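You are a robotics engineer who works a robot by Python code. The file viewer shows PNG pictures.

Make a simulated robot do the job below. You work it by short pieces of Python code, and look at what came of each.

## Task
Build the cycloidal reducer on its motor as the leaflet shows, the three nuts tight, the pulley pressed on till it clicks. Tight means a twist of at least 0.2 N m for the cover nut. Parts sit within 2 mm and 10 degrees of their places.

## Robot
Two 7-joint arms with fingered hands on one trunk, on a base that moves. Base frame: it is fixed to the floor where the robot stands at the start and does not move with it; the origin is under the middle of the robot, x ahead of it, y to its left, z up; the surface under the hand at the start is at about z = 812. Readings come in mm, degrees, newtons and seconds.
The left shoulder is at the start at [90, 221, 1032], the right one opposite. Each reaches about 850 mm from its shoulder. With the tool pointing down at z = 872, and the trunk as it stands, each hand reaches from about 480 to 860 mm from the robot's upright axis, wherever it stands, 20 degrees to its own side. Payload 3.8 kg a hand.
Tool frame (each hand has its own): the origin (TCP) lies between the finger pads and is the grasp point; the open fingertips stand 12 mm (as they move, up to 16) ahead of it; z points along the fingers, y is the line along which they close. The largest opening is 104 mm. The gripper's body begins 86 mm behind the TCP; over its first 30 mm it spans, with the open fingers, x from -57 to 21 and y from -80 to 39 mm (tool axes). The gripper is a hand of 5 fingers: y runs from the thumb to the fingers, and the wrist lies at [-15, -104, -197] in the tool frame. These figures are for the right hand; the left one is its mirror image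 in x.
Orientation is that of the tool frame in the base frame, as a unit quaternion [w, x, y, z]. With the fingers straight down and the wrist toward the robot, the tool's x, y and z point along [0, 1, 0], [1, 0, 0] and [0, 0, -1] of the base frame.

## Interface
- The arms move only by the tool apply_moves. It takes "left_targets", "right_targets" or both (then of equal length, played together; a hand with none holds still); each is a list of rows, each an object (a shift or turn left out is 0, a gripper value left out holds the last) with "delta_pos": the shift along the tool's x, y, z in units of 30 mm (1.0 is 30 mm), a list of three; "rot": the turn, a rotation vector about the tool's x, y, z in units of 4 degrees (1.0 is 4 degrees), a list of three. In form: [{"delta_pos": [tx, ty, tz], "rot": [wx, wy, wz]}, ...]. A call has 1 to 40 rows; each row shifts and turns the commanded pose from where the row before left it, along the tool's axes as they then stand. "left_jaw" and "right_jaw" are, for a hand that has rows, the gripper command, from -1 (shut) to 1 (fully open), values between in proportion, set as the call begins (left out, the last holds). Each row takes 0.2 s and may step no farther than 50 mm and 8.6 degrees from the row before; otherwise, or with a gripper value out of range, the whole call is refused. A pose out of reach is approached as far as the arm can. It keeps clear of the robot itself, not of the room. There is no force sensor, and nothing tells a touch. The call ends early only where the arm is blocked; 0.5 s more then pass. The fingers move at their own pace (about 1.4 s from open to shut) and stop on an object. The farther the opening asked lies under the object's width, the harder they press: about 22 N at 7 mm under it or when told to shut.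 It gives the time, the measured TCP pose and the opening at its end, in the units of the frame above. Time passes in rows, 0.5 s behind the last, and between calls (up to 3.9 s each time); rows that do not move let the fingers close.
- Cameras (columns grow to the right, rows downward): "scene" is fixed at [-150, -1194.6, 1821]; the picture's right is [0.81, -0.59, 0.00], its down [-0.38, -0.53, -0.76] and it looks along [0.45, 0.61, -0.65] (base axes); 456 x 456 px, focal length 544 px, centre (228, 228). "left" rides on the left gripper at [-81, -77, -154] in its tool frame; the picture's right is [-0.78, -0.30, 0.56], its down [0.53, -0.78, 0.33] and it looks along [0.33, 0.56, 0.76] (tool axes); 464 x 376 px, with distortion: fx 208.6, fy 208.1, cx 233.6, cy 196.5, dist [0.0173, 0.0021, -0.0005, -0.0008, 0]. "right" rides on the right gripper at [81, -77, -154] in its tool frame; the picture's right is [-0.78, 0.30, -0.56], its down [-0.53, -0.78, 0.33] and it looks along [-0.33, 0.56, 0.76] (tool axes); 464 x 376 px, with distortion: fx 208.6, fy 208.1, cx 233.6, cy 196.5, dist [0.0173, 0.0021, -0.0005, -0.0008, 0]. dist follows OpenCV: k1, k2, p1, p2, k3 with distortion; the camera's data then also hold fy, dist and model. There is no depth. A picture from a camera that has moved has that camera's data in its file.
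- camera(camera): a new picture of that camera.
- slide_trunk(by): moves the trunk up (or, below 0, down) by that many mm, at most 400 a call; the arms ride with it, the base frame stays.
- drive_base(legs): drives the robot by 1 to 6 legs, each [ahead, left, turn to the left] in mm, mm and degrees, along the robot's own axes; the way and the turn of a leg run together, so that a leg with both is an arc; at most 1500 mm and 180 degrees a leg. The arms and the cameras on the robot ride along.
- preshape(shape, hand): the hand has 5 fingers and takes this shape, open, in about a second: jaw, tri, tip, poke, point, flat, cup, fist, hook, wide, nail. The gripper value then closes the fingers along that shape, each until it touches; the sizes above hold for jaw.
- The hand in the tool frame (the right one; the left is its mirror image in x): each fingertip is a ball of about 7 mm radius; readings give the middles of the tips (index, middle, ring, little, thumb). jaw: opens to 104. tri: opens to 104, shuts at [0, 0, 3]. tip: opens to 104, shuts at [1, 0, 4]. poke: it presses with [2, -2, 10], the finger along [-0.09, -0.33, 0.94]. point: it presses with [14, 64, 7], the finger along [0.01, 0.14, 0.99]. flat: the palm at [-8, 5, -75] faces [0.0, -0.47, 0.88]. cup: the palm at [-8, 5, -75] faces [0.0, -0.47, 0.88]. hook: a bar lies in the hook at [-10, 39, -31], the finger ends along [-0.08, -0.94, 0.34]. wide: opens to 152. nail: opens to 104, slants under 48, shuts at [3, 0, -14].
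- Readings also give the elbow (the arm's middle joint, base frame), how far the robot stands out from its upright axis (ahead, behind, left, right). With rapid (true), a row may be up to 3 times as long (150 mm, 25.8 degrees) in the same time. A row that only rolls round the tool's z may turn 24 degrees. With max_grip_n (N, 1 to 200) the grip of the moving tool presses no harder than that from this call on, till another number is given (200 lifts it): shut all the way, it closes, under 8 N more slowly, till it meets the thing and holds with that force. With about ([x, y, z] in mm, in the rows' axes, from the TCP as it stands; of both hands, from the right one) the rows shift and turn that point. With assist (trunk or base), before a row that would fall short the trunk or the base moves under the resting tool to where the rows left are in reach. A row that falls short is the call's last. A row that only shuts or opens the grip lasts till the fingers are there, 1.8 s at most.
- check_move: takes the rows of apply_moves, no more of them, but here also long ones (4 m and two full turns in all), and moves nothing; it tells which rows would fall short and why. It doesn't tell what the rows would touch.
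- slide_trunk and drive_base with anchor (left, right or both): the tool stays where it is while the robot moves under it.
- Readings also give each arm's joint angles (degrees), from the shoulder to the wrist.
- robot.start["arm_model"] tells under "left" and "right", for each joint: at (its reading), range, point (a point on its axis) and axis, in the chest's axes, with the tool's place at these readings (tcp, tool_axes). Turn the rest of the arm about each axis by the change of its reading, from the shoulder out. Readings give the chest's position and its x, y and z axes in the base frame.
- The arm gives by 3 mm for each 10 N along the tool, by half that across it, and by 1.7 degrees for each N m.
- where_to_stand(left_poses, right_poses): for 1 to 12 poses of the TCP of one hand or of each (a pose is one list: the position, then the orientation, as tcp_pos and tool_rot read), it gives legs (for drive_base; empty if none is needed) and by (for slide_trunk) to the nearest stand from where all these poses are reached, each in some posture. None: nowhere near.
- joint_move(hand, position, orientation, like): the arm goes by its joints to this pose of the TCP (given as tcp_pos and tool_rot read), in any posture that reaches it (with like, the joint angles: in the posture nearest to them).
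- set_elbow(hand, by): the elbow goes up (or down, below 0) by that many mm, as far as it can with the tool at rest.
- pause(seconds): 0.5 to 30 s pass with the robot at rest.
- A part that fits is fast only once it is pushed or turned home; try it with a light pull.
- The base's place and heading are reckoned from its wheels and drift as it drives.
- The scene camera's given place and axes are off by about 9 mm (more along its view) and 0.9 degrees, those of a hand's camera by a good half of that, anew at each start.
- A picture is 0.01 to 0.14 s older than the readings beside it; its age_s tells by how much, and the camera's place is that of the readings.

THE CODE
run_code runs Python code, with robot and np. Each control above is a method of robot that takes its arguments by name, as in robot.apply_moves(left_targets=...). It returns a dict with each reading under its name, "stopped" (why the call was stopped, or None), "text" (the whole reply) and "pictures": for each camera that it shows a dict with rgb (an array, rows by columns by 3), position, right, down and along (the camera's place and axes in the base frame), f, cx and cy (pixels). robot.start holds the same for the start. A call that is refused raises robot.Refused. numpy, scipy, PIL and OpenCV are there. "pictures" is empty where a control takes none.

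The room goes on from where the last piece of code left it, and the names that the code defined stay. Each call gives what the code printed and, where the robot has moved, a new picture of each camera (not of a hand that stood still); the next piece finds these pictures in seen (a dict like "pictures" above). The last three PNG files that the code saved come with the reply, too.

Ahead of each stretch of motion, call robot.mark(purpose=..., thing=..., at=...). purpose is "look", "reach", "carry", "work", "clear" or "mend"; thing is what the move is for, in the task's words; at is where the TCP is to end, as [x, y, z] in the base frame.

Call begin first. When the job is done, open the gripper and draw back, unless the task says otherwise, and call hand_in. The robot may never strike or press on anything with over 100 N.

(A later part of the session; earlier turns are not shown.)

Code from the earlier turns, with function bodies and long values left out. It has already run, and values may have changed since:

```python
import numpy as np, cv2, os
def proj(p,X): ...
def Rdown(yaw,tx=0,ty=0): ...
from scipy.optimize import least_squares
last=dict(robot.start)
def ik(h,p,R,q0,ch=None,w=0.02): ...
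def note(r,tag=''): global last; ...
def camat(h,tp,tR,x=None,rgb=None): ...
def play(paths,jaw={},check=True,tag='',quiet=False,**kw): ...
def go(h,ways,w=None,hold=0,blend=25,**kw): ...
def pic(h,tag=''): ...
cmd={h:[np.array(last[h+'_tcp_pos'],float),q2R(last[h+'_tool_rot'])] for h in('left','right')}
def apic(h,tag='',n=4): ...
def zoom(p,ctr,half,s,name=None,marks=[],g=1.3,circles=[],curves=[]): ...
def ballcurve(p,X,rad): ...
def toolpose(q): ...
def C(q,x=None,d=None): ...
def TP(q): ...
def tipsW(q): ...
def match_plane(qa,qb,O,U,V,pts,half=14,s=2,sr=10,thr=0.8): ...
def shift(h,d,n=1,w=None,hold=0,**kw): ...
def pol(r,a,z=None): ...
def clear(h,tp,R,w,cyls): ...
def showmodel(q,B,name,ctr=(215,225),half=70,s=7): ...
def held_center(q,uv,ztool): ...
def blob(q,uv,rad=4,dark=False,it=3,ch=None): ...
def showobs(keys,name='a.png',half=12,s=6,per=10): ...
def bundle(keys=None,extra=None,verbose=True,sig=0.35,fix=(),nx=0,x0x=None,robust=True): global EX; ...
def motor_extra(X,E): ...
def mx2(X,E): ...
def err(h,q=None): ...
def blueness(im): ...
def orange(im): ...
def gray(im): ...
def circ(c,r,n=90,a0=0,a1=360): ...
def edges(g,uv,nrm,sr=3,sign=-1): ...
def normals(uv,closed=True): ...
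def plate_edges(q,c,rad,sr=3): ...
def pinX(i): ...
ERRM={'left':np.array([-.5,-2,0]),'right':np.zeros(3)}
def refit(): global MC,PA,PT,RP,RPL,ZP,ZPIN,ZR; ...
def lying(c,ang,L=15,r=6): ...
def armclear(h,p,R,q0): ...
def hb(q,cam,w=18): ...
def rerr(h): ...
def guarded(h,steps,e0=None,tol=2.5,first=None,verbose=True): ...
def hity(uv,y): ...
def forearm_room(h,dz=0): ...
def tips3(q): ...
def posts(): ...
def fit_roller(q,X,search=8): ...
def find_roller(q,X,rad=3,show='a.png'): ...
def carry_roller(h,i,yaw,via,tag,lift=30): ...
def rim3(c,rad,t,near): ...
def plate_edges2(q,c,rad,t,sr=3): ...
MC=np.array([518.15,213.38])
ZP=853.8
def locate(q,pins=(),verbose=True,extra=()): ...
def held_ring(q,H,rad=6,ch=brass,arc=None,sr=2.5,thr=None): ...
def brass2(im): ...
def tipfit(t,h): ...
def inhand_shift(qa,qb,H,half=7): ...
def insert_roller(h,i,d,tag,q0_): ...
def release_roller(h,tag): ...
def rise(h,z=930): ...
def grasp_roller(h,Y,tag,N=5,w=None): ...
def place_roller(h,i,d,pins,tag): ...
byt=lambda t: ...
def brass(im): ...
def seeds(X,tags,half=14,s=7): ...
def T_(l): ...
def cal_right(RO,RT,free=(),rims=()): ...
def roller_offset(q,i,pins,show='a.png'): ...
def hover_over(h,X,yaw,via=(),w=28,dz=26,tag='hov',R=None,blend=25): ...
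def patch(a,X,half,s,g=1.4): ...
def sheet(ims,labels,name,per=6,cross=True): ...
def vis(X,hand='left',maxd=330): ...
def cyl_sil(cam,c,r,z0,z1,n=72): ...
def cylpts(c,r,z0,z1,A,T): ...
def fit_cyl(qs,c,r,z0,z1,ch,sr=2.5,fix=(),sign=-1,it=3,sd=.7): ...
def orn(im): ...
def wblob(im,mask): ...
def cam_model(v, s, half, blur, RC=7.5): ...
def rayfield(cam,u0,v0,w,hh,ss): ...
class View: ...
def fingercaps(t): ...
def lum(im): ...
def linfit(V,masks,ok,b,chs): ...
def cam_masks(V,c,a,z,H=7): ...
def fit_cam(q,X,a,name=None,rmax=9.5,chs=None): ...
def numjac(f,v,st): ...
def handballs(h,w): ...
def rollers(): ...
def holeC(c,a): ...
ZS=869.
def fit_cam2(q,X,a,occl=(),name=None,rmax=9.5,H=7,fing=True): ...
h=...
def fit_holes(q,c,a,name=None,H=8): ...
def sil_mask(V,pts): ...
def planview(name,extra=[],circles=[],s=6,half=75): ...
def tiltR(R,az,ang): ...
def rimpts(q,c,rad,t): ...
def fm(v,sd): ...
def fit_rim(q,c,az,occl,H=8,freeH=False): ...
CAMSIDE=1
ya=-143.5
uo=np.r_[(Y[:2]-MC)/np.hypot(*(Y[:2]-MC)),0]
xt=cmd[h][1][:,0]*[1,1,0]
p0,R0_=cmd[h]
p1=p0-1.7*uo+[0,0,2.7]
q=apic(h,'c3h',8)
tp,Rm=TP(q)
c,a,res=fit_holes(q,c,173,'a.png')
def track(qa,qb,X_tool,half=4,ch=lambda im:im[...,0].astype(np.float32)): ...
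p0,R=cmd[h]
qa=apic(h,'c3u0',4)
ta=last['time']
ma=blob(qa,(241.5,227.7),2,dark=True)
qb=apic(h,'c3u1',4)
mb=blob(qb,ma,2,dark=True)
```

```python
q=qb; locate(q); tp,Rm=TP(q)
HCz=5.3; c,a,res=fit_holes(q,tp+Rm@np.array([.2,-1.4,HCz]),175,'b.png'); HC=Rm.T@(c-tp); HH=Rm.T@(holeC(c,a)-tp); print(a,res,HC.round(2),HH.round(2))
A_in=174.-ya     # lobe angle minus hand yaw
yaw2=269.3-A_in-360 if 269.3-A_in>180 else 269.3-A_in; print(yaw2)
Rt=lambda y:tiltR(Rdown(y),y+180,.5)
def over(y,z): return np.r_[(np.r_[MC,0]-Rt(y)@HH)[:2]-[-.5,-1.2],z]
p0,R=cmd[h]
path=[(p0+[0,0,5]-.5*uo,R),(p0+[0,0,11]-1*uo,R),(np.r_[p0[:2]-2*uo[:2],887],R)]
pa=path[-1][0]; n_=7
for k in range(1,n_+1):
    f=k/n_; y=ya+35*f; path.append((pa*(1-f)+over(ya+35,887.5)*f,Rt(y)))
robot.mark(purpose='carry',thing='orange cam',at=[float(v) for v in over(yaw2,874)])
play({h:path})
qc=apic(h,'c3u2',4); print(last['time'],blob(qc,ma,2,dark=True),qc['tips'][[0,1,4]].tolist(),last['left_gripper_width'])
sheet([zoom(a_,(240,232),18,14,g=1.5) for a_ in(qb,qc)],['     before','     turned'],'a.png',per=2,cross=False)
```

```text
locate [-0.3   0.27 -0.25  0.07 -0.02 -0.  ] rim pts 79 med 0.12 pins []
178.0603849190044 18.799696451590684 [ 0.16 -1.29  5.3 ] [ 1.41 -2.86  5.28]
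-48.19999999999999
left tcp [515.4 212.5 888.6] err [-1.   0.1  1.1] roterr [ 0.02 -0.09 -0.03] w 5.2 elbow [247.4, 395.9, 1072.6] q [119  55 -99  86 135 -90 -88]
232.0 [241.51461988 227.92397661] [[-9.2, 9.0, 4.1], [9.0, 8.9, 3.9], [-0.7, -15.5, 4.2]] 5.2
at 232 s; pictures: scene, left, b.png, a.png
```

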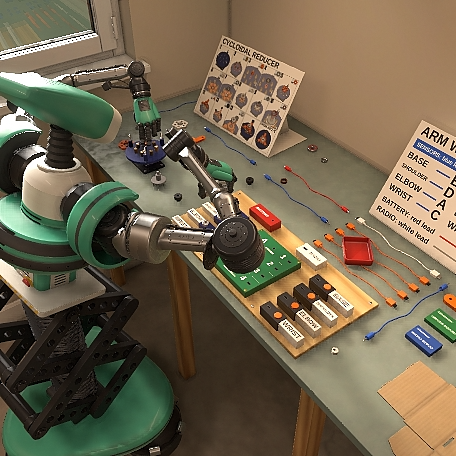

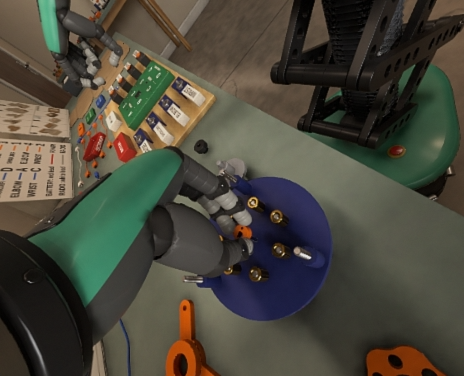

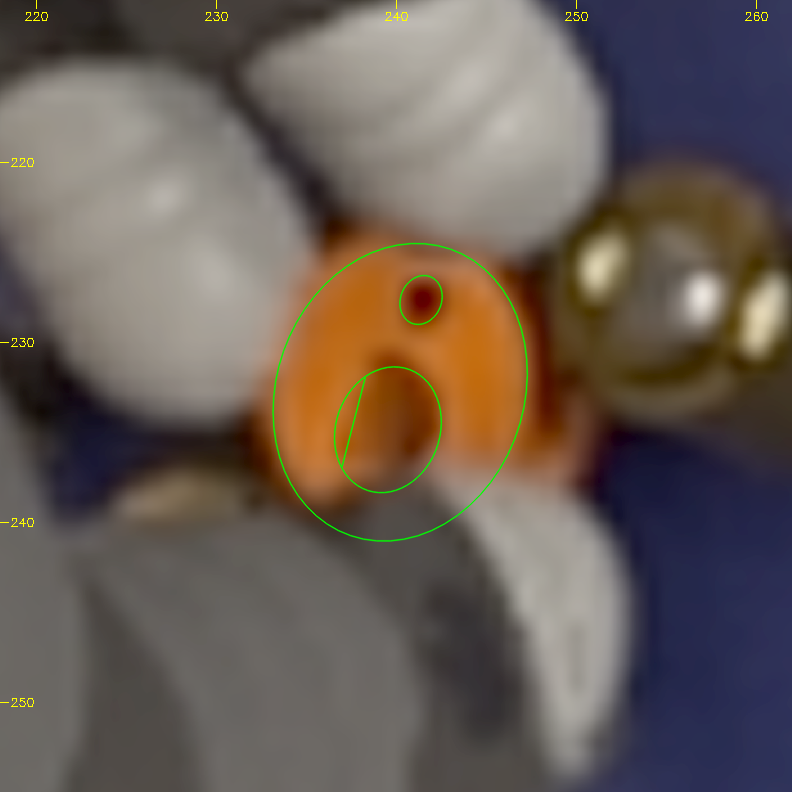

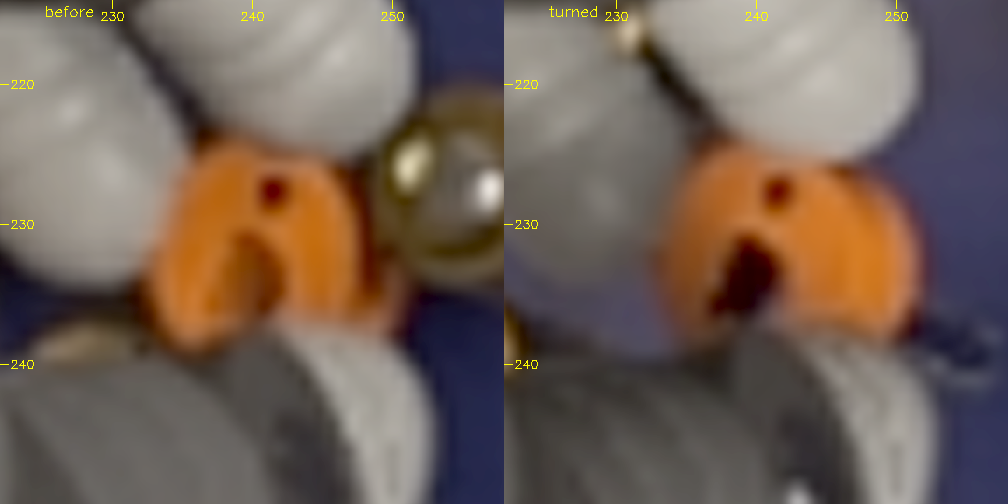

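```python
def fit_holes(q,c,a,name=None,H=8,vmax=None):
    V=View(q,c,12); v=np.r_[c[:2],a]; b=.55 if q['hand']=='left' else .95; cs=[V.im[...,0],lum(V.im)]
    sat=(V.im[...,0]-V.im[...,2])/(V.im[...,0]+V.im[...,2]+10)
    good=np.ones((V.h,V.w),bool) if vmax is None else vmax(*np.meshgrid(np.arange(V.w)+V.u0,np.arange(V.h)+V.v0))
    for it in range(2):
        X,Yy=V.on(c[2]); l=np.array([np.cos(np.radians(v[2])),np.sin(np.radians(v[2]))]); hc=v[:2]-2*l; mc=v[:2]+4.65*l
        ok=(V.down((np.hypot(X-hc[0],Yy-hc[1])<4.4)|((np.hypot(X-mc[0],Yy-mc[1])<2.2)&(np.hypot(X-v[0],Yy-v[1])<6.3)),.2)>.5)&good
        def f(v):
            m=cam_masks(V,v[:2],v[2],c[2],H); return linfit(V,[m[1],m[2],m[4],m[5]],ok,b,cs)
        r=least_squares(f,v,x_scale=[1,1,15],jac=lambda v:numjac(f,v,[.1,.1,1.5]),loss='soft_l1',f_scale=8,max_nfev=25); v=r.x
    c=np.r_[v[:2],c[2]]; l=np.array([np.cos(np.radians(v[2])),np.sin(np.radians(v[2])),0]); fl=np.array([-l[1],l[0],0])*CAMSIDE
    if name: zoom(q,c,22,18,name,circles=[(c,7.5),(c-2*l,3.15),(c+4.65*l,1.25)],curves=[np.array([c-2*l+2.1*fl+k*l for k in(-2.3,2.3)])],g=1.5)
    return c,v[2],np.sqrt(np.mean(r.fun**2))
nothumb=lambda u,v:v<236-np.clip(u-239.5,0,9)*.8
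locate(qc); tp,Rm=TP(qc); c,a,res=fit_holes(qc,tp+Rm@HC,209,'b.png',vmax=nothumb); print(a-35,res,(Rm.T@(c-tp)).round(2),(Rm.T@(holeC(c,a)-tp)).round(2))
A_in=.5*(a-35)+.5*174.-ya; yaw2=269.3-A_in; print(yaw2)
HC=Rm.T@(c-tp); HH=Rm.T@(holeC(c,a)-tp)
y0=ya+35; n_=11
path=[(over(y0+(yaw2-y0)*k/n_,887.),Rt(y0+(yaw2-y0)*k/n_)) for k in range(1,n_+1)]
play({h:path+[path[-1]]})
q=apic(h,'c3p',8); locate(q); tp,Rm=TP(q); print(blob(q,ma,2,dark=True),last['left_gripper_width'])
c,a,res=fit_holes(q,tp+Rm@HC,269,'a.png',vmax=nothumb); print(a,res,(Rm.T@(holeC(c,a)-tp)).round(2),'hole-shaft',(tp+Rm@HH-np.r_[MC,ZS+8]).round(2))
zoom(q,c,55,9,'c.png',g=1.6,circles=[(pinX(i),6) for i in range(7)]+[(np.r_[MC,ZS],3),(np.r_[MC,ZP],3)]);
```

```text
locate [0.46 0.52 0.25 0.05 0.04 0.  ] rim pts 79 med 0.11 pins []
172.27096985753693 6.905254313824075 [ 0.15 -1.09  5.3 ] [ 1.54 -2.53  5.29]
-47.33548492876844
left tcp [518.1 210.6 886.9] err [-1.1 -1.1 -0.1] roterr [-0.02  0.06 -0.21] w 5.2 elbow [155.1, 429.2, 1063.0] q [ 127   74 -104  112  111  -58  -23]
locate [ 0.67  0.81  0.38  0.05 -0.01 -0.  ] rim pts 107 med 0.13 pins []
[241.8313207  228.02391541] 5.2
267.4219499784737 7.4188878089531 [ 1.7  -2.55  5.29] hole-shaft [0.1  1.25 5.42]
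at 235 s; pictures: scene, left, b.png, a.png, c.png
```

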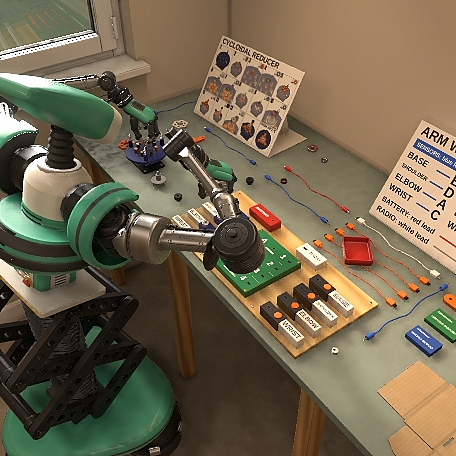

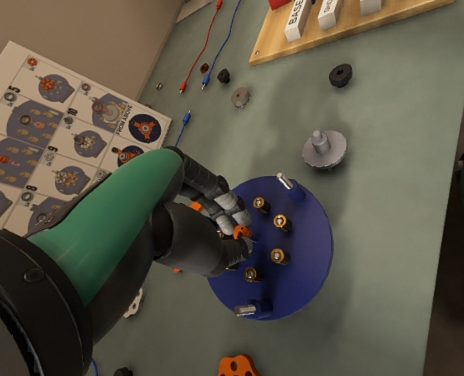

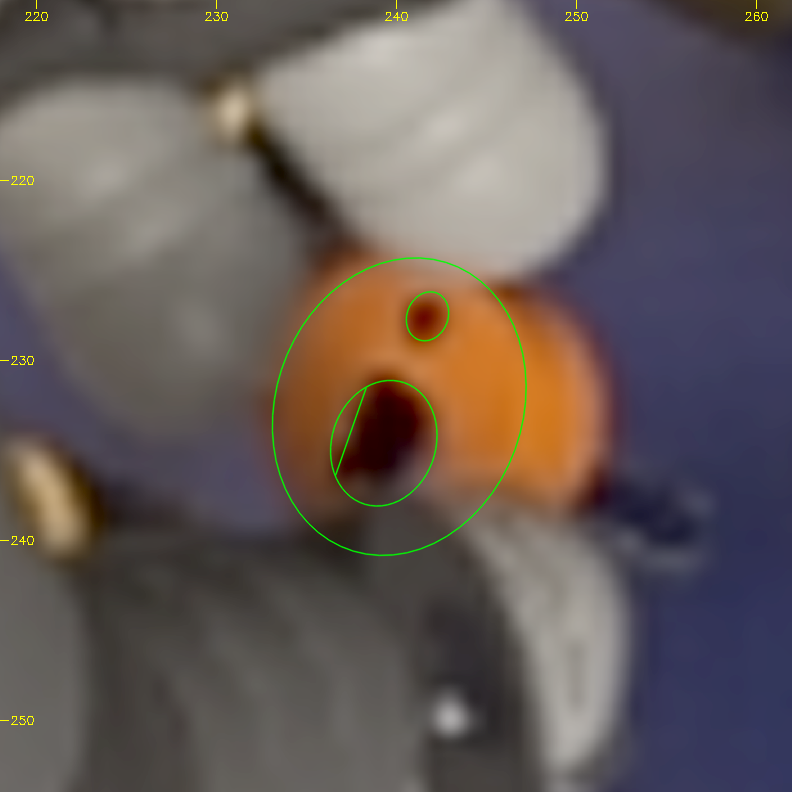

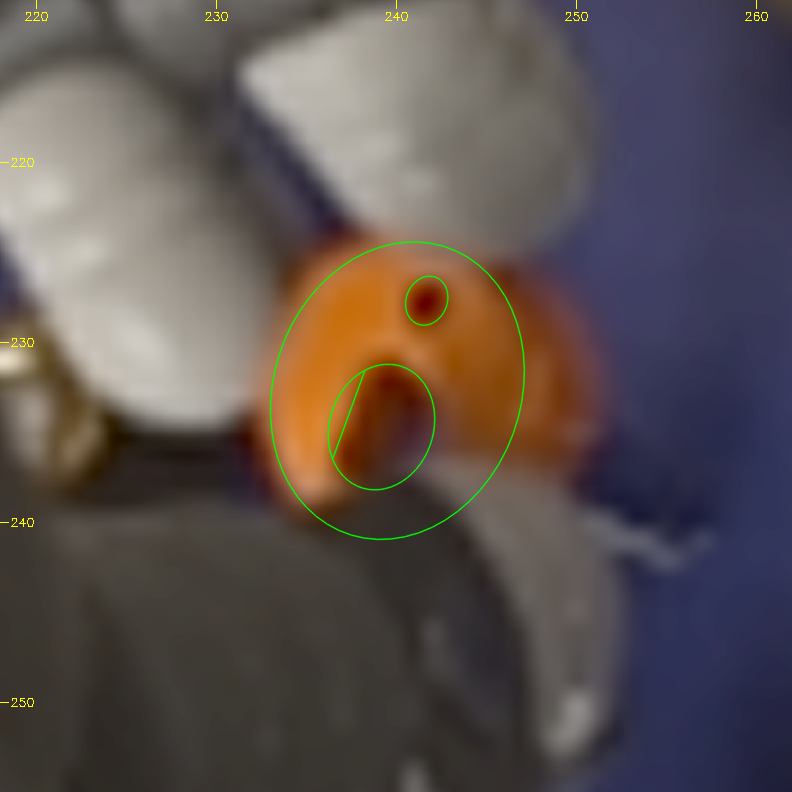

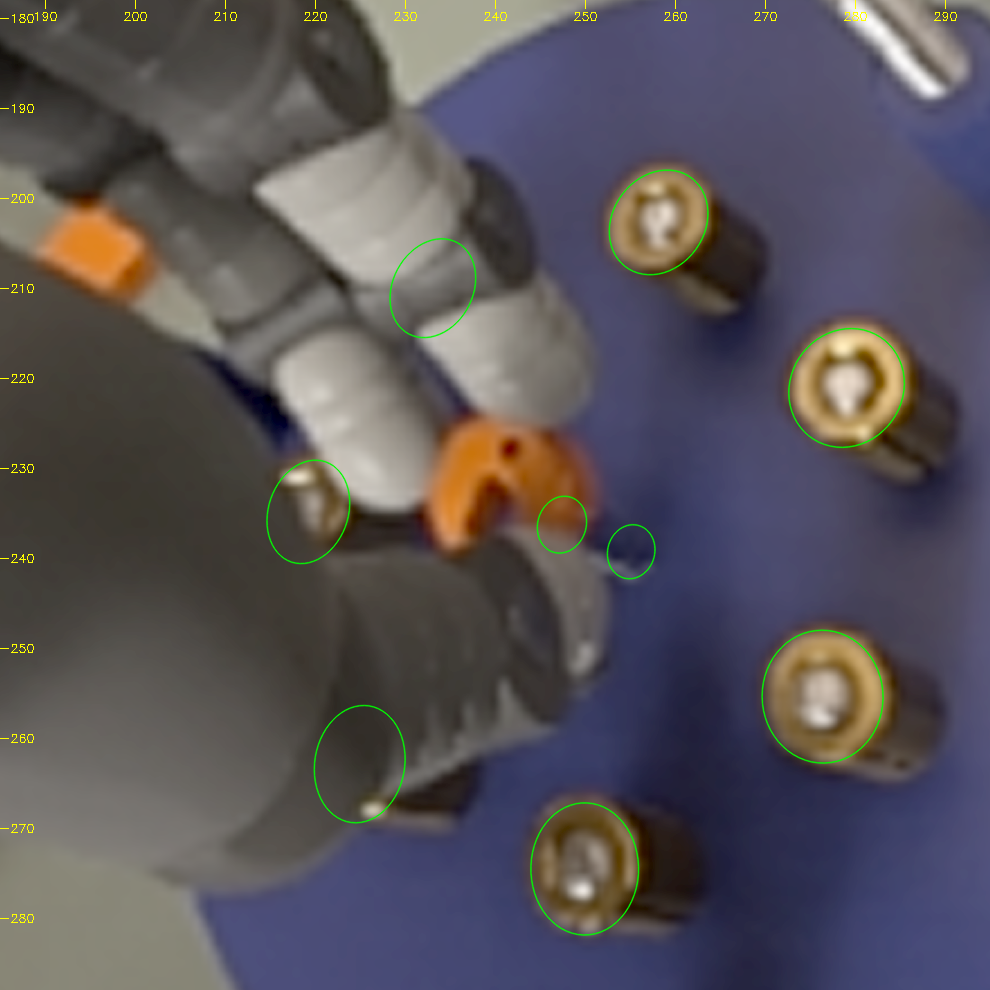

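```python
HH=np.array([1.62,-2.54,5.29]); off=tp+Rm@HH-np.r_[MC,ZS+8]
p0,R0_=cmd[h]; R=Rt(yaw2+1.2); p1=p0+R0_@HH-R@HH-np.r_[off[:2],off[2]-1.8]
play({h:[(p1,R),(p1,R)]},check=False)
q=apic(h,'c3p2',8); locate(q); tp,Rm=TP(q); print(blob(q,ma,2,dark=True)); off=tp+Rm@HH-np.r_[MC,ZS+8]; print('hole-shaft',off.round(2))
zoom(q,tp,25,16,'a.png',g=1.7,circles=[(np.r_[MC,ZS],3),(np.r_[MC,ZP],3),(tp+Rm@HH,3.15)]);
```

```text
left tcp [518.6 209.  883.6] err [-0.5 -1.4  0.2] roterr [-0.17  0.13 -0.18] w 5.2 elbow [153.9, 428.2, 1069.6] q [ 129   74 -107  113  110  -56  -21]
locate [-0.2   0.3   0.97  0.07 -0.01  0.  ] rim pts 104 med 0.17 pins []
[241.76663544 228.00201024]
hole-shaft [-0.23 -0.64  1.71]
at 236 s; pictures: scene, left, a.png
```

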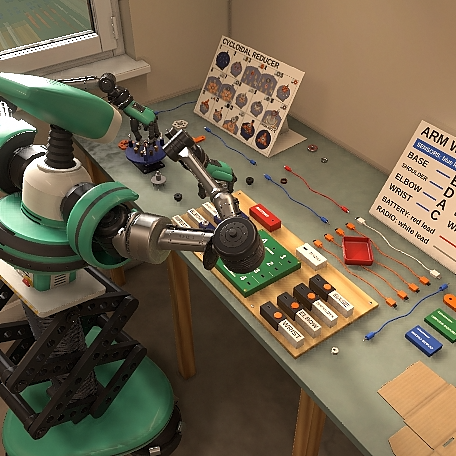

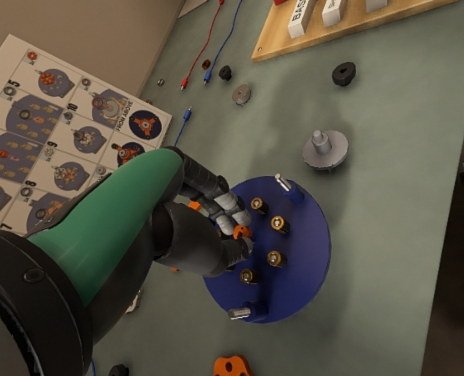

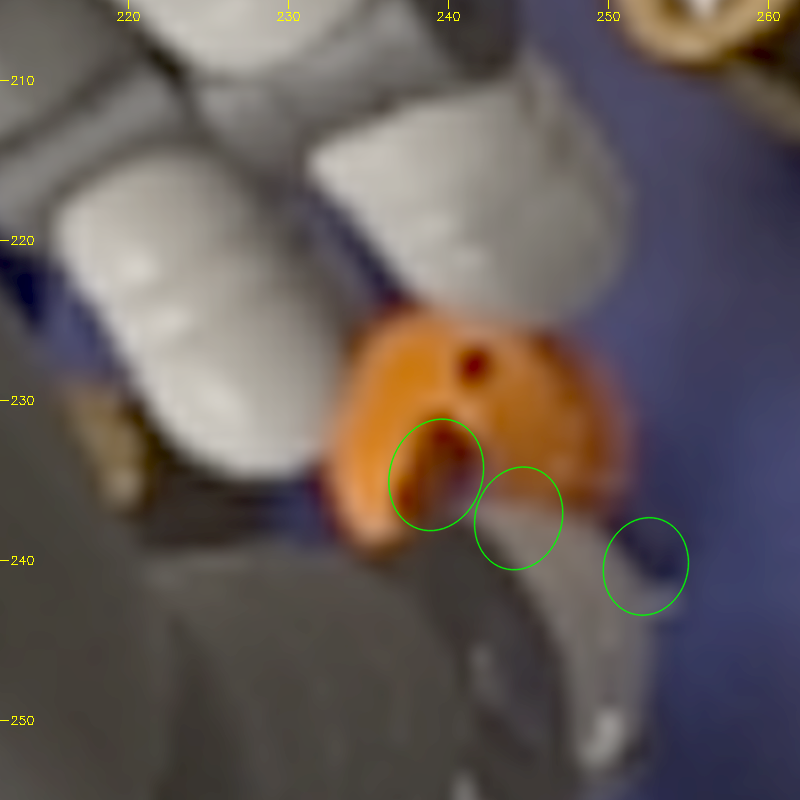

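```python
p0,R=cmd[h]; p1=p0+[.2,.55,0]
play({h:[(p1-[0,0,.8],R),(p1-[0,0,2.6],R),(p1-[0,0,4.7],R)]},check=False)
q=apic(h,'c3in',8); locate(q); tp,Rm=TP(q); print(blob(q,ma,2,dark=True),q['tips'][[0,1,4]].tolist()); off=tp+Rm@HH-np.r_[MC,ZS+8]; print('hole-shaft',off.round(2))
zoom(q,tp,25,16,'a.png',g=1.7,circles=[(np.r_[MC,ZS],3),(np.r_[MC,ZP],3),(tp+Rm@HH,3.15)]);
```

```text
left tcp [517.9 211.4 878.2] err [-1.4  0.4 -0.5] roterr [-0.02  0.07 -0.18] w 5.2 elbow [152.5, 431.0, 1063.7] q [ 128   74 -107  113  110  -56  -22]
locate [-0.23 -0.36  0.53  0.05  0.01  0.  ] rim pts 103 med 0.17 pins []
[241.75070831 228.00338878] [[-9.2, 9.0, 4.1], [9.0, 8.9, 3.9], [-0.7, -13.4, 3.6]]
hole-shaft [-0.7   0.27 -3.1 ]
at 237 s; pictures: scene, left, a.png
```

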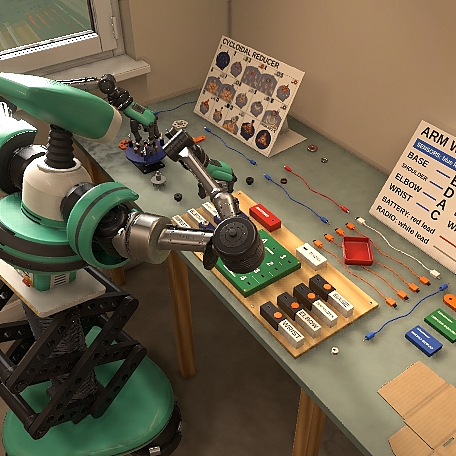

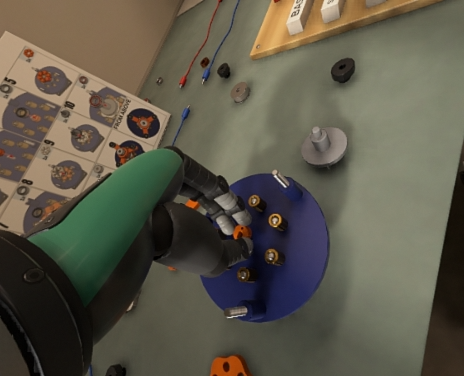

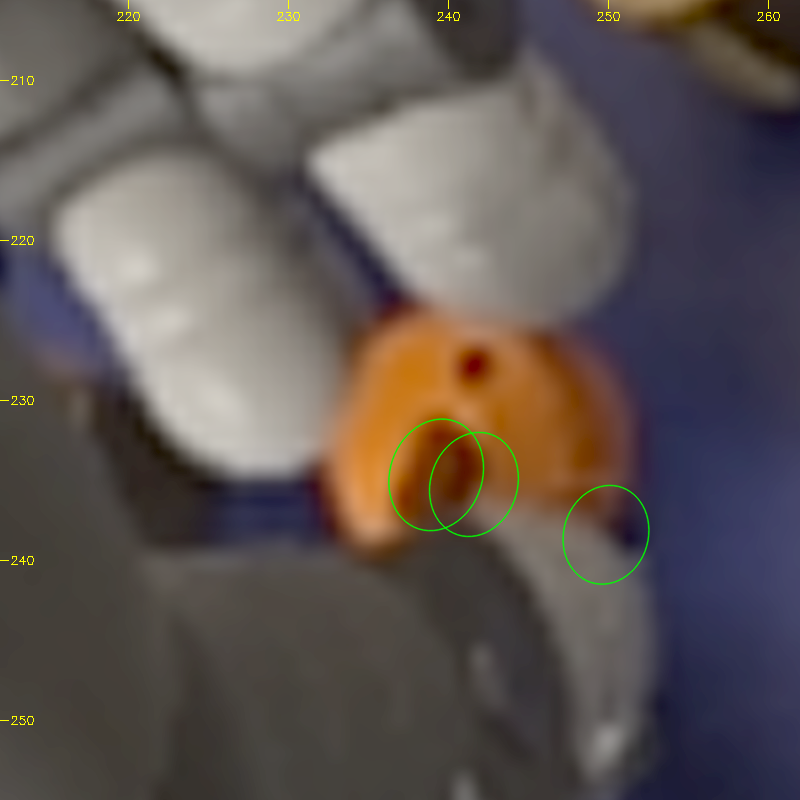

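```python
p0,R=cmd[h]; p1=p0+[.5,-.2,0]
print([round(float(clear(h,tp-[0,0,12],Rm,w,rollers())),1) for w in(8,15)])
play({h:[(p1-[0,0,z],R) for z in(3,6,9,11.5)]},check=False)
q=apic(h,'c3in2',8); locate(q); tp,Rm=TP(q); print(blob(q,ma,2,dark=True),q['tips'][[0,1,4]].tolist()); off=tp+Rm@HH-np.r_[MC,ZP+8]; print('hole-seat',off.round(2))
zoom(q,tp,25,16,'a.png',g=1.7,circles=[(np.r_[MC,ZS],3),(tp+Rm@HH,3.15)]);
```

```text
[0.5, -1.0]
left tcp [518.6 210.  871.5] err [-1.2 -0.8  4.3] roterr [-0.06 -0.44  0.08] w 5.5 elbow [152.7, 433.1, 1062.3] q [ 127   74 -107  114  109  -54  -22]
locate [-0.1   0.39  0.58  0.06 -0.01  0.  ] rim pts 102 med 0.22 pins []
[241.74581579 228.18722501] [[-9.2, 9.0, 4.1], [8.8, 9.4, 2.5], [-0.2, -14.7, 3.6]]
hole-seat [-0.2  -0.22  4.35]
at 238 s; pictures: scene, left, a.png
```

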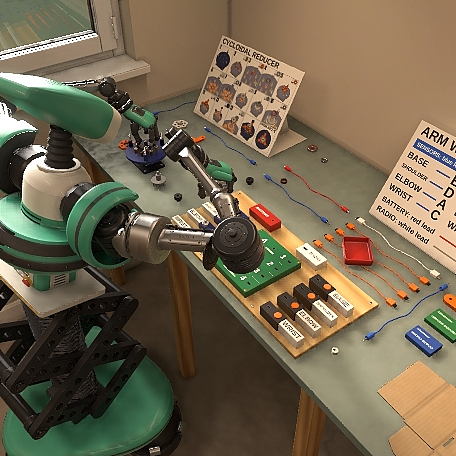

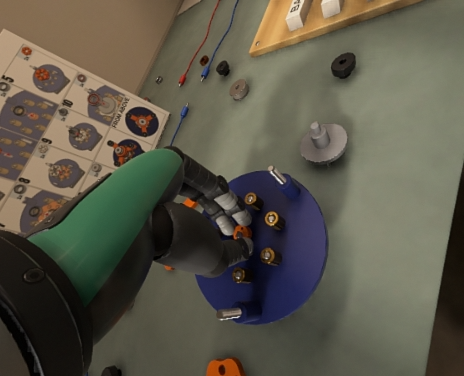

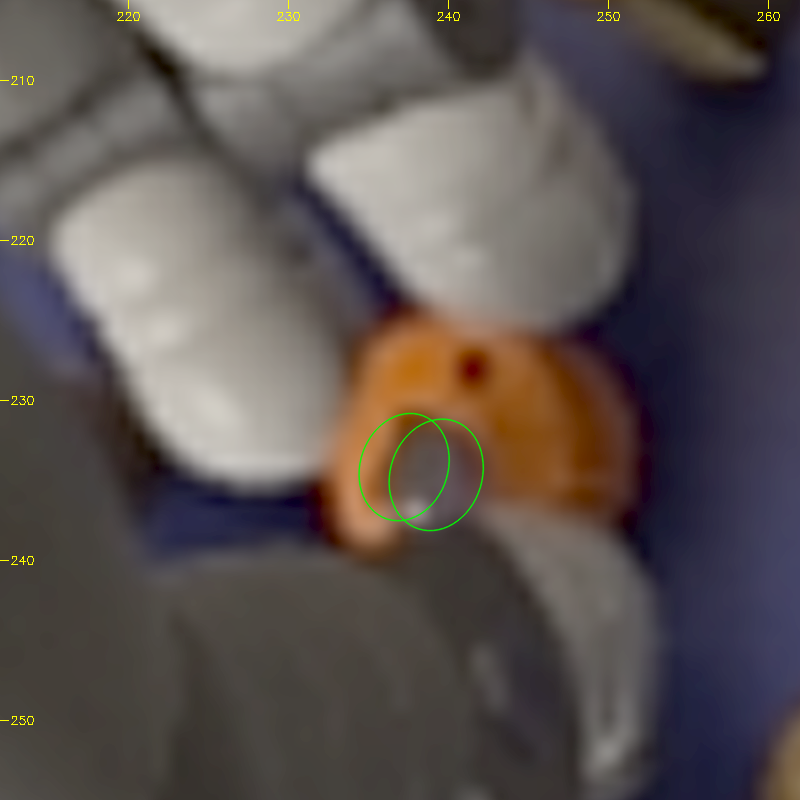

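```python
robot.mark(purpose='clear',thing='orange cam',at=[float(v) for v in cmd[h][0]+[0,0,30]])
shift(h,(0,0,5.5),n=2,quiet=True)
shift(h,(0,0,1),w=15,hold=2)
q=apic(h,'c3rel',8); locate(q); tp,Rm=TP(q)
cs=np.r_[MC+[0,-2],ZP+8]
zoom(q,cs,25,16,'a.png',g=1.7,circles=[(np.r_[MC,ZS],3),(cs,7.5),(cs-[0,0,8],7.5)]);
```

```text
left tcp [519.5 210.  874.3] err [-0.3 -0.8  0.6] roterr [ 0.19  0.15 -0.18] w 14.0 elbow [153.4, 431.8, 1062.4] q [ 127   74 -107  113  110  -55  -21]
locate [-0.31  0.15  0.    0.02 -0.    0.  ] rim pts 104 med 0.14 pins []
at 240 s; pictures: scene, left, a.png
```

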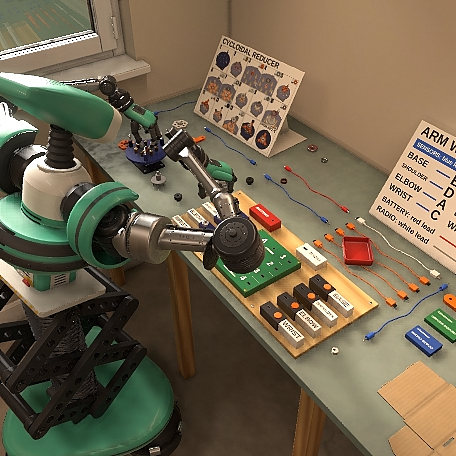

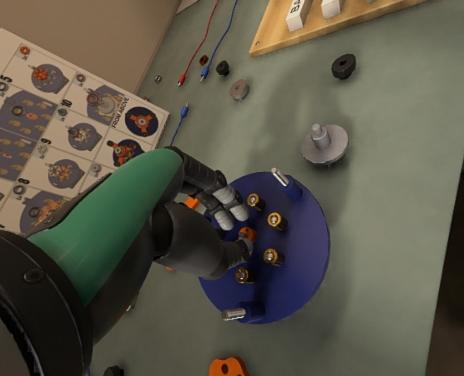

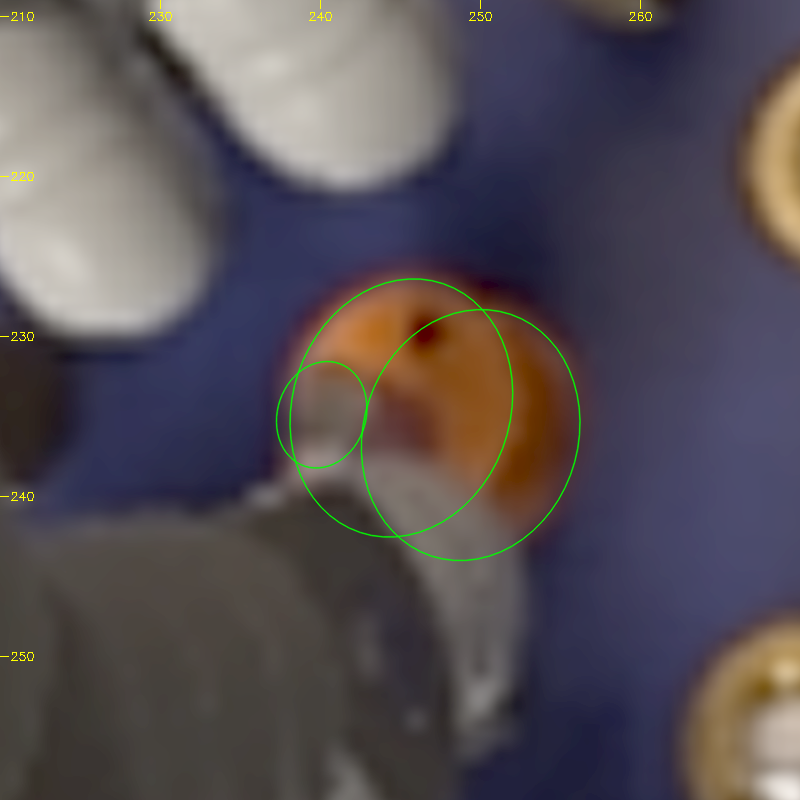

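```python
XA=np.array([600,428,806.]); XD=np.array([520,355,806.])
LA=vis(XA,'left',520)[:8]+vis(XA,'right',520)[:4]
sheet([zoom(a,XA,16,9,g=1.9) for a in LA],['     '+a['hand'][0]+' '+a['tag']+' %d'%np.linalg.norm(C(a)['position']-XA) for a in LA],'a.png',per=4,cross=False)
LD=vis(XD,'left',420)[:12]
sheet([patch(a,XD,42,3.5,1.6) for a in LD],[a['tag']+' %d'%np.linalg.norm(C(a)['position']-XD) for a in LD],'b.png',per=4)
```

```text
at 240 s; pictures: a.png, b.png
```

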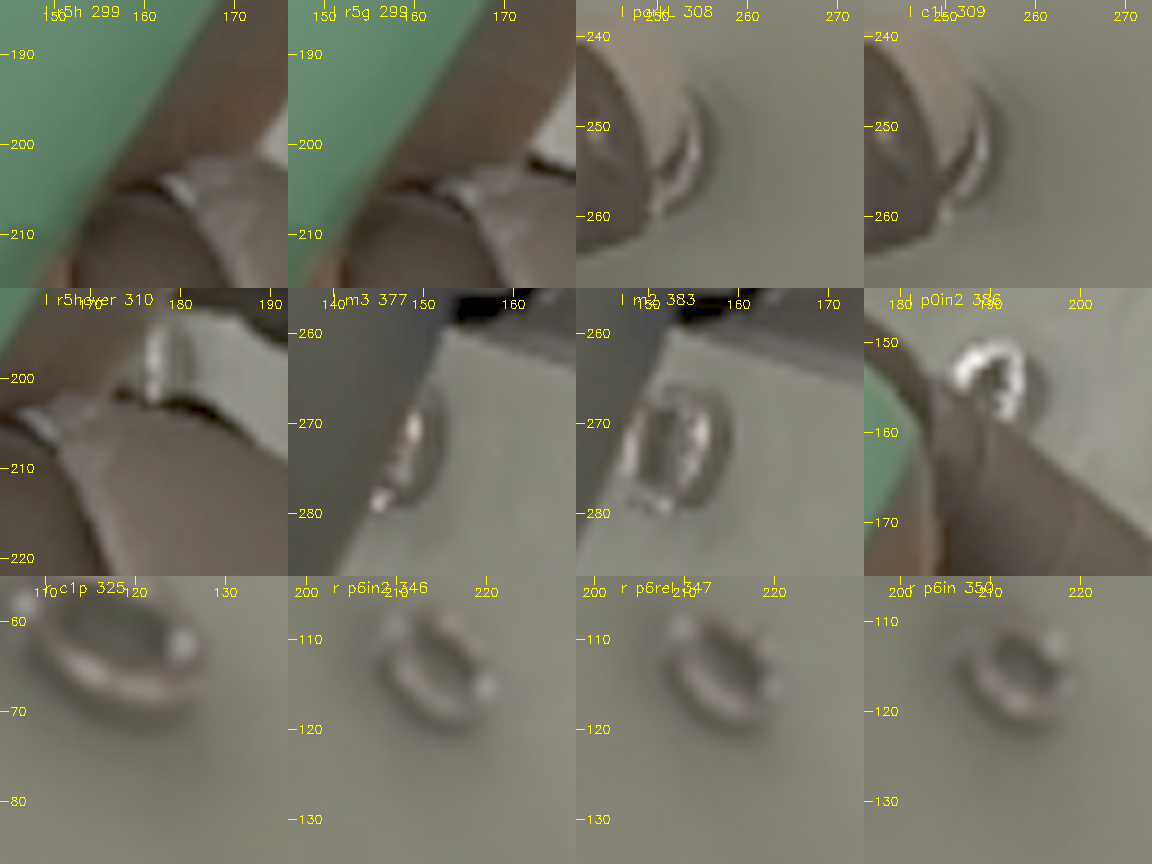

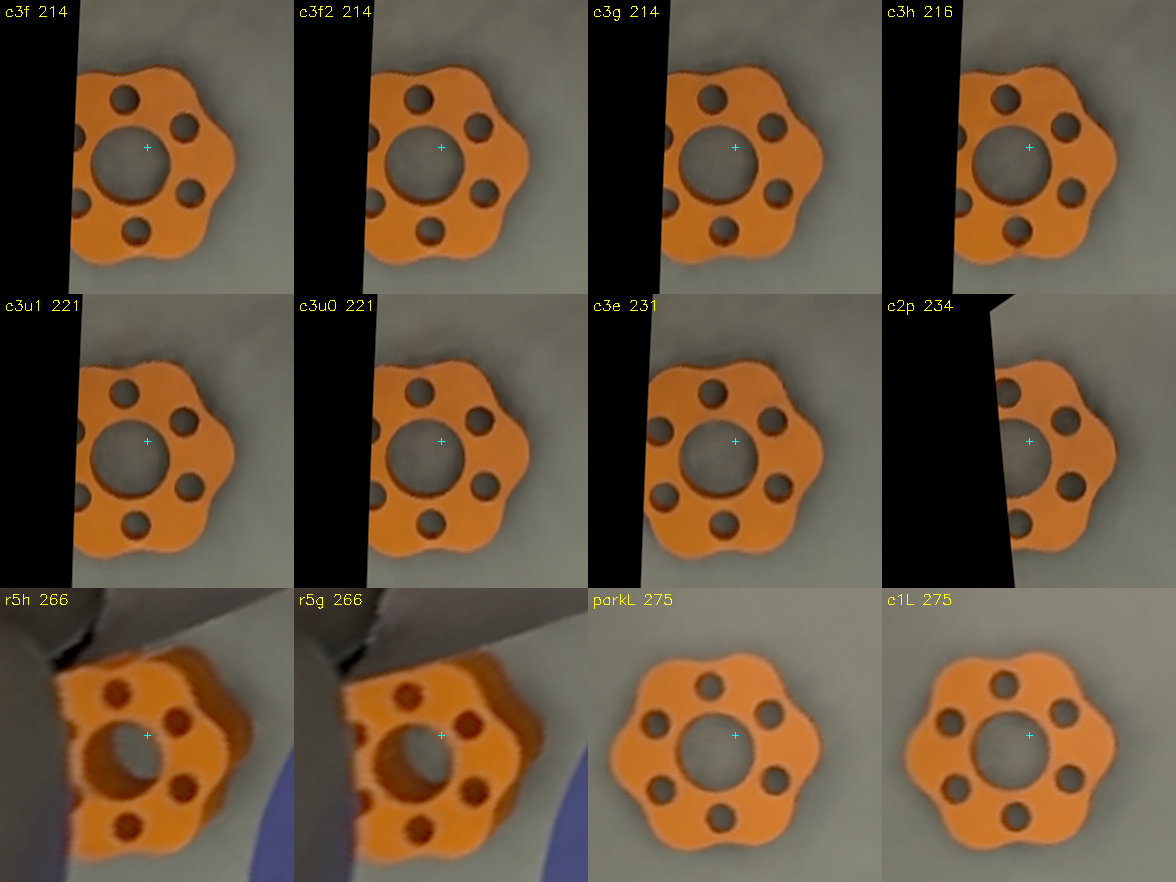

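```python
for tg in('c3p2','c3in','c3in2','c3rel'): print(tg,byt(tg)['tips'].tolist())
q=byt('c3in2'); tp,Rm=TP(q)
for c_,r_,z in posts()[3:]: print('stud',(Rm.T@(np.r_[c_,z-1]-tp)).round(1))
for i in range(7): print('roller',i,(Rm.T@(pinX(i)-tp)).round(1))
zoom(q,(215,215),(60,60),8,'a.png',g=2,circles=[(np.r_[c_,z-1],3) for c_,r_,z in posts()[3:]]+[(pinX(i),6) for i in range(7)])
def cycloid(n=360,Rp=34.05,Rr=6,e=2,N=7):
    t=np.linspace(0,2*np.pi,n,endpoint=False); psi=np.arctan2(np.sin((1-N)*t),Rp/(e*N)-np.cos((1-N)*t))
    x=Rp*np.cos(t)-Rr*np.cos(t+psi)-e*np.cos(N*t); y=-Rp*np.sin(t)+Rr*np.sin(t+psi)+e*np.sin(N*t)
    a=np.arctan2(y,x); o=np.argsort(a); return a[o],np.hypot(x,y)[o]
CYA,CYR=cycloid()
def disc_curves(c,a,dr=0,rb=11.1,rh=4.2,Rh=18.8):
    A=np.linspace(-np.pi,np.pi,181); r=np.interp(A,CYA,CYR,period=2*np.pi)+dr; a=np.radians(a); c=np.array(c,float)
    cu=[c+np.c_[r*np.cos(A+a),r*np.sin(A+a),0*A],circ(c,rb,41,0,359.9)]
    return cu+[circ(c+Rh*np.array([np.cos(a+k*np.pi/3),np.sin(a+k*np.pi/3),0]),rh,21,0,359.9) for k in range(6)]
def disc_masks(V,c,a,z,P,H=8,n=None):
    dr,rb,rh,Rh=P
    def solid(zz):
        X,Y=V.on(zz,c,n); X=X-c[0]; Y=Y-c[1]; r=np.hypot(X,Y); A=np.arctan2(Y,X)-np.radians(a)
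        d=np.minimum(np.interp(A,CYA,CYR,period=2*np.pi)+dr-r,r-rb); Am=(A+np.pi/6)%(np.pi/3)-np.pi/6
        return V.st(np.minimum(d,np.hypot(r*np.cos(Am)-Rh,r*np.sin(Am))-rh)),X,Y
    top,X,Y=solid(z); side=np.max([solid(z-H*k)[0] for k in(.25,.5,.75,1)],0)*(1-top)
    return [top,side,top*X/30,top*Y/30]
PD=np.array([-.2,11.1,4.2,18.8])
def fit_disc(qs,c,a,P=PD,free=False,H=8,chs=None,fing=True,occl=()):
    Vs=[View(q,np.array(c,float),34,2) for q in qs]; oks=[]
    for V in Vs:
        ok=V.down(V.cyl(c,34,c[2]-H,c[2]),.3)>.5
        if fing: ok&=~V.fingers()
        for c_,r_,z0,z1 in occl: ok&=~(V.down(V.cyl(c_,r_,z0,z1),.3)>.1)
        oks.append(ok)
    chs=chs or [lambda im:im[...,0]-im[...,2]*.5]
    def f(v):
        P_=v[4:8] if free else P; z=v[3] if free else c[2]
        return np.concatenate([linfit(V,disc_masks(V,v[:2],v[2],z,P_,H),ok,.6 if V.q['hand']=='left' else 1.,[g(V.im) for g in chs]) for V,ok in zip(Vs,oks)])
    v=np.r_[c[:2],a,c[2],P] if free else np.r_[c[:2],a]
    r=least_squares(f,v,jac=lambda v:numjac(f,v,[.15,.15,.4,.15,.1,.1,.1,.1]),loss='soft_l1',f_scale=6,max_nfev=15); return r.x,np.sqrt(np.mean(r.fun**2))
for tg in('c1L','c3e','c3look'):
    print(tg,fit_disc([byt(tg)],(515.5,360,808),4,fing=False))
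v,res=fit_disc([byt(t) for t in('c1L','c3e','c3look','c3u1')],(515.5,360,808),4,free=True,fing=False); print(v.round(2),res)
sheet([zoom(byt(t),np.r_[v[:2],v[3]],36,7,curves=disc_curves(np.r_[v[:2],v[3]],v[2],*v[4:8])) for t in('c1L','c3e','c3look')],['']*3,'b.png',per=3,cross=False)
```

```text
c3p2 [[-9.2, 9.0, 4.1], [9.0, 8.9, 3.9], [24.6, -6.8, -56.5], [37.6, -7.8, -63.4], [-0.7, -13.4, 3.6]]
c3in [[-9.2, 9.0, 4.1], [9.0, 8.9, 3.9], [24.6, -6.8, -56.5], [37.6, -7.8, -63.4], [-0.7, -13.4, 3.6]]
c3in2 [[-9.2, 9.0, 4.1], [8.8, 9.4, 2.5], [24.6, -6.8, -56.5], [37.6, -7.8, -63.4], [-0.2, -14.7, 3.6]]
c3rel [[-8.8, 15.1, 4.4], [8.7, 13.8, 3.8], [25.0, -6.5, -54.8], [36.0, -7.7, -60.9], [0.0, -15.8, 2.8]]
stud [ 45.8  40.1 -27.4]
stud [ 16.7 -60.9 -29.2]
stud [-56.2  14.8 -28.4]
roller 0 [30.9 15.4  2.5]
roller 1 [ 6.  31.3  2.6]
roller 2 [-22.   21.7   2.3]
roller 3 [-31.9  -6.1   1.8]
roller 4 [-16.4 -31.2   1.5]
roller 5 [ 13.  -34.7   1.6]
roller 6 [ 34. -14.   2.]
c1L (array([515.47280673, 359.84147212,   4.93466851]), np.float64(6.857709169071231))
c3e (array([515.17234132, 359.47058594,   4.90116045]), np.float64(7.674853377164176))
c3look (array([515.53278388, 360.1052538 ,   4.63721849]), np.float64(7.319722702814031))
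[ 5.1528e+02  3.5949e+02  4.8700e+00  8.0884e+02 -6.1000e-01  1.1360e+01  4.3400e+00  1.8630e+01] 6.372037231009714
at 240 s; pictures: a.png, b.png
```

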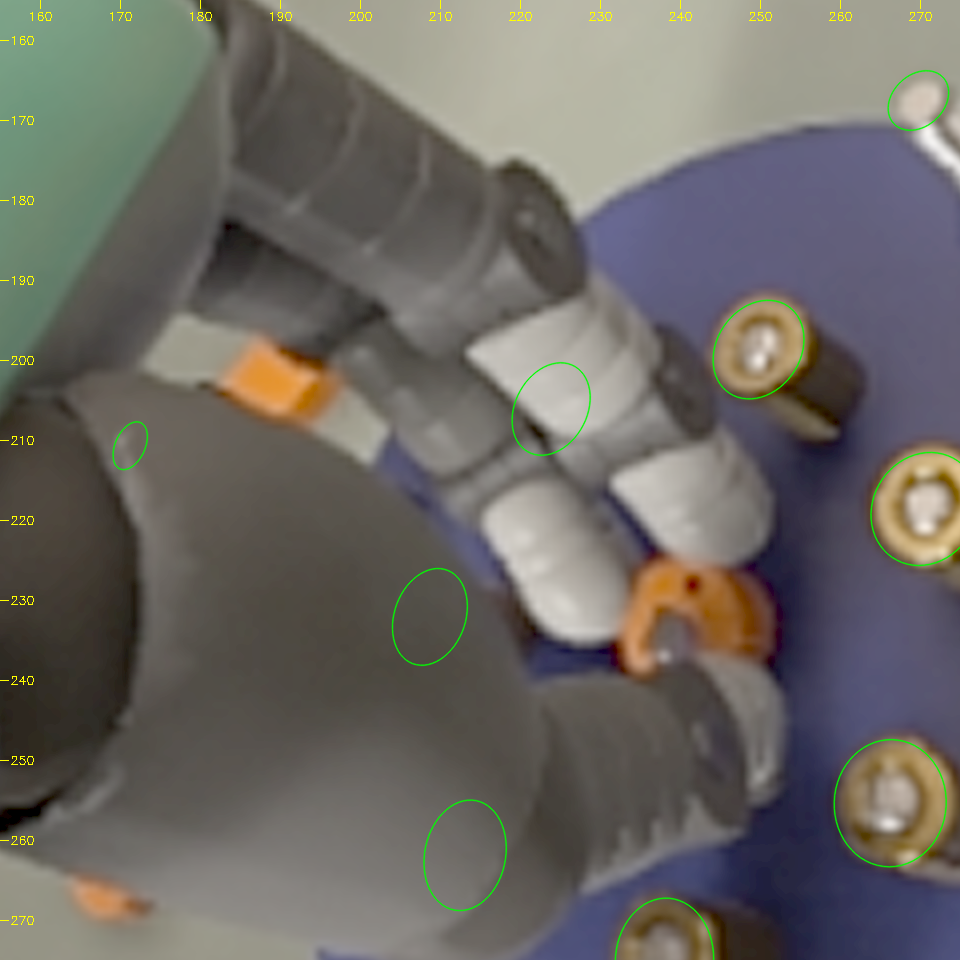

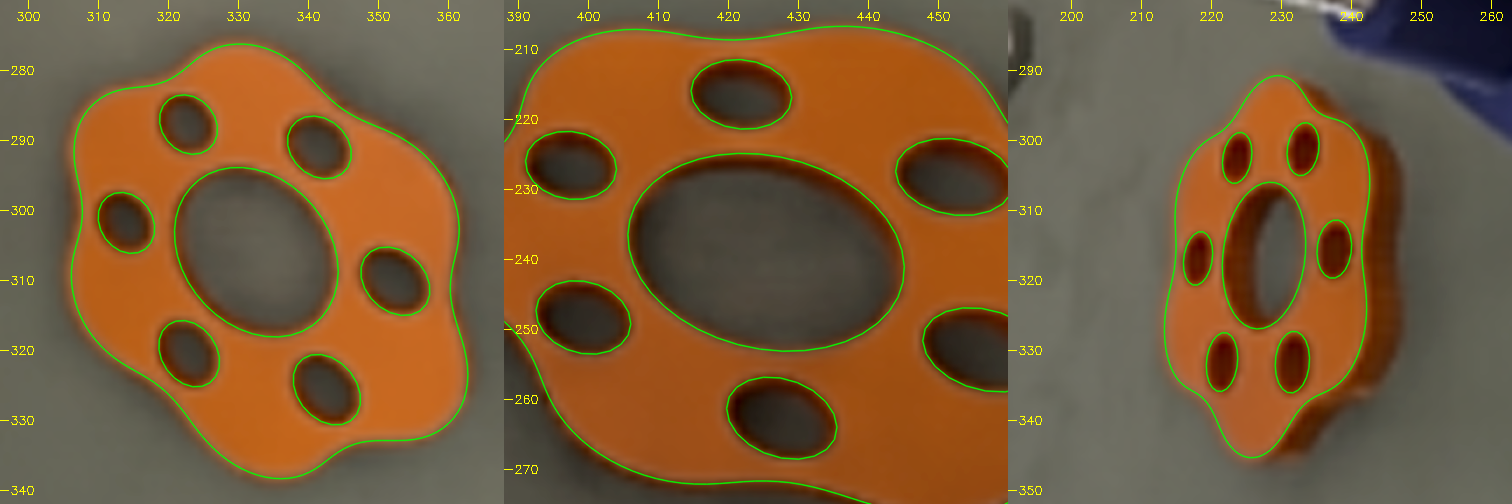

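```python
PD=np.array([-.55,11.3,4.3,18.6]); DISC1=(np.array([515.35,359.6,808.]),4.85)
R=Rdown(12); XA=np.array([600,428,808.])
q0=np.array(last['left_joint angles'])
for P_,R_ in((np.r_[MC,925],Rdown(-40)),(np.array([560,330,925.]),Rdown(-10)),(np.r_[XA[:2],880],R),(np.r_[XA[:2],815],R)):
    q0,e_,el=ik(h,P_,R_,q0); print(q0.round(),round(e_,1),el.round())
robot.mark(purpose='reach',thing='grey bearing',at=[600.,428.,813.])
t_=np.r_[XA[:2],838]-ERRM[h]
r=go(h,rise(h,922)+[(np.array([550,315,925.]),Rdown(-15)),(np.r_[t_[:2],885],R),(t_,R,25)],w=32,hold=2,blend=25)
q=apic(h,'bAhov',8); zoom(q,XA,26,16,'a.png',g=1.7,circles=[(XA,11)]);
```

```text
[ 133.   73. -104.  114.  108.  -61.  -12.] 0.0 [ 152.  428. 1075.]
[ 134.   76. -107.  103.   94.  -61.    8.] 0.0 [ 141.  430. 1071.]
[ 129.   71. -111.   88.   84.  -56.   22.] 0.0 [ 166.  426. 1069.]
[ 123.   71. -114.   89.   81.  -47.   25.] 0.0 [ 168.  427. 1055.]
left tcp [602.1 429.2 836.2] err [ 1.6  0.2 -1.8] roterr [ 0.07  0.09 -0.07] w 30.9 elbow [167.2, 426.3, 1061.8] q [ 124   71 -112   89   82  -50   24]
at 243 s; pictures: scene, left, a.png
```

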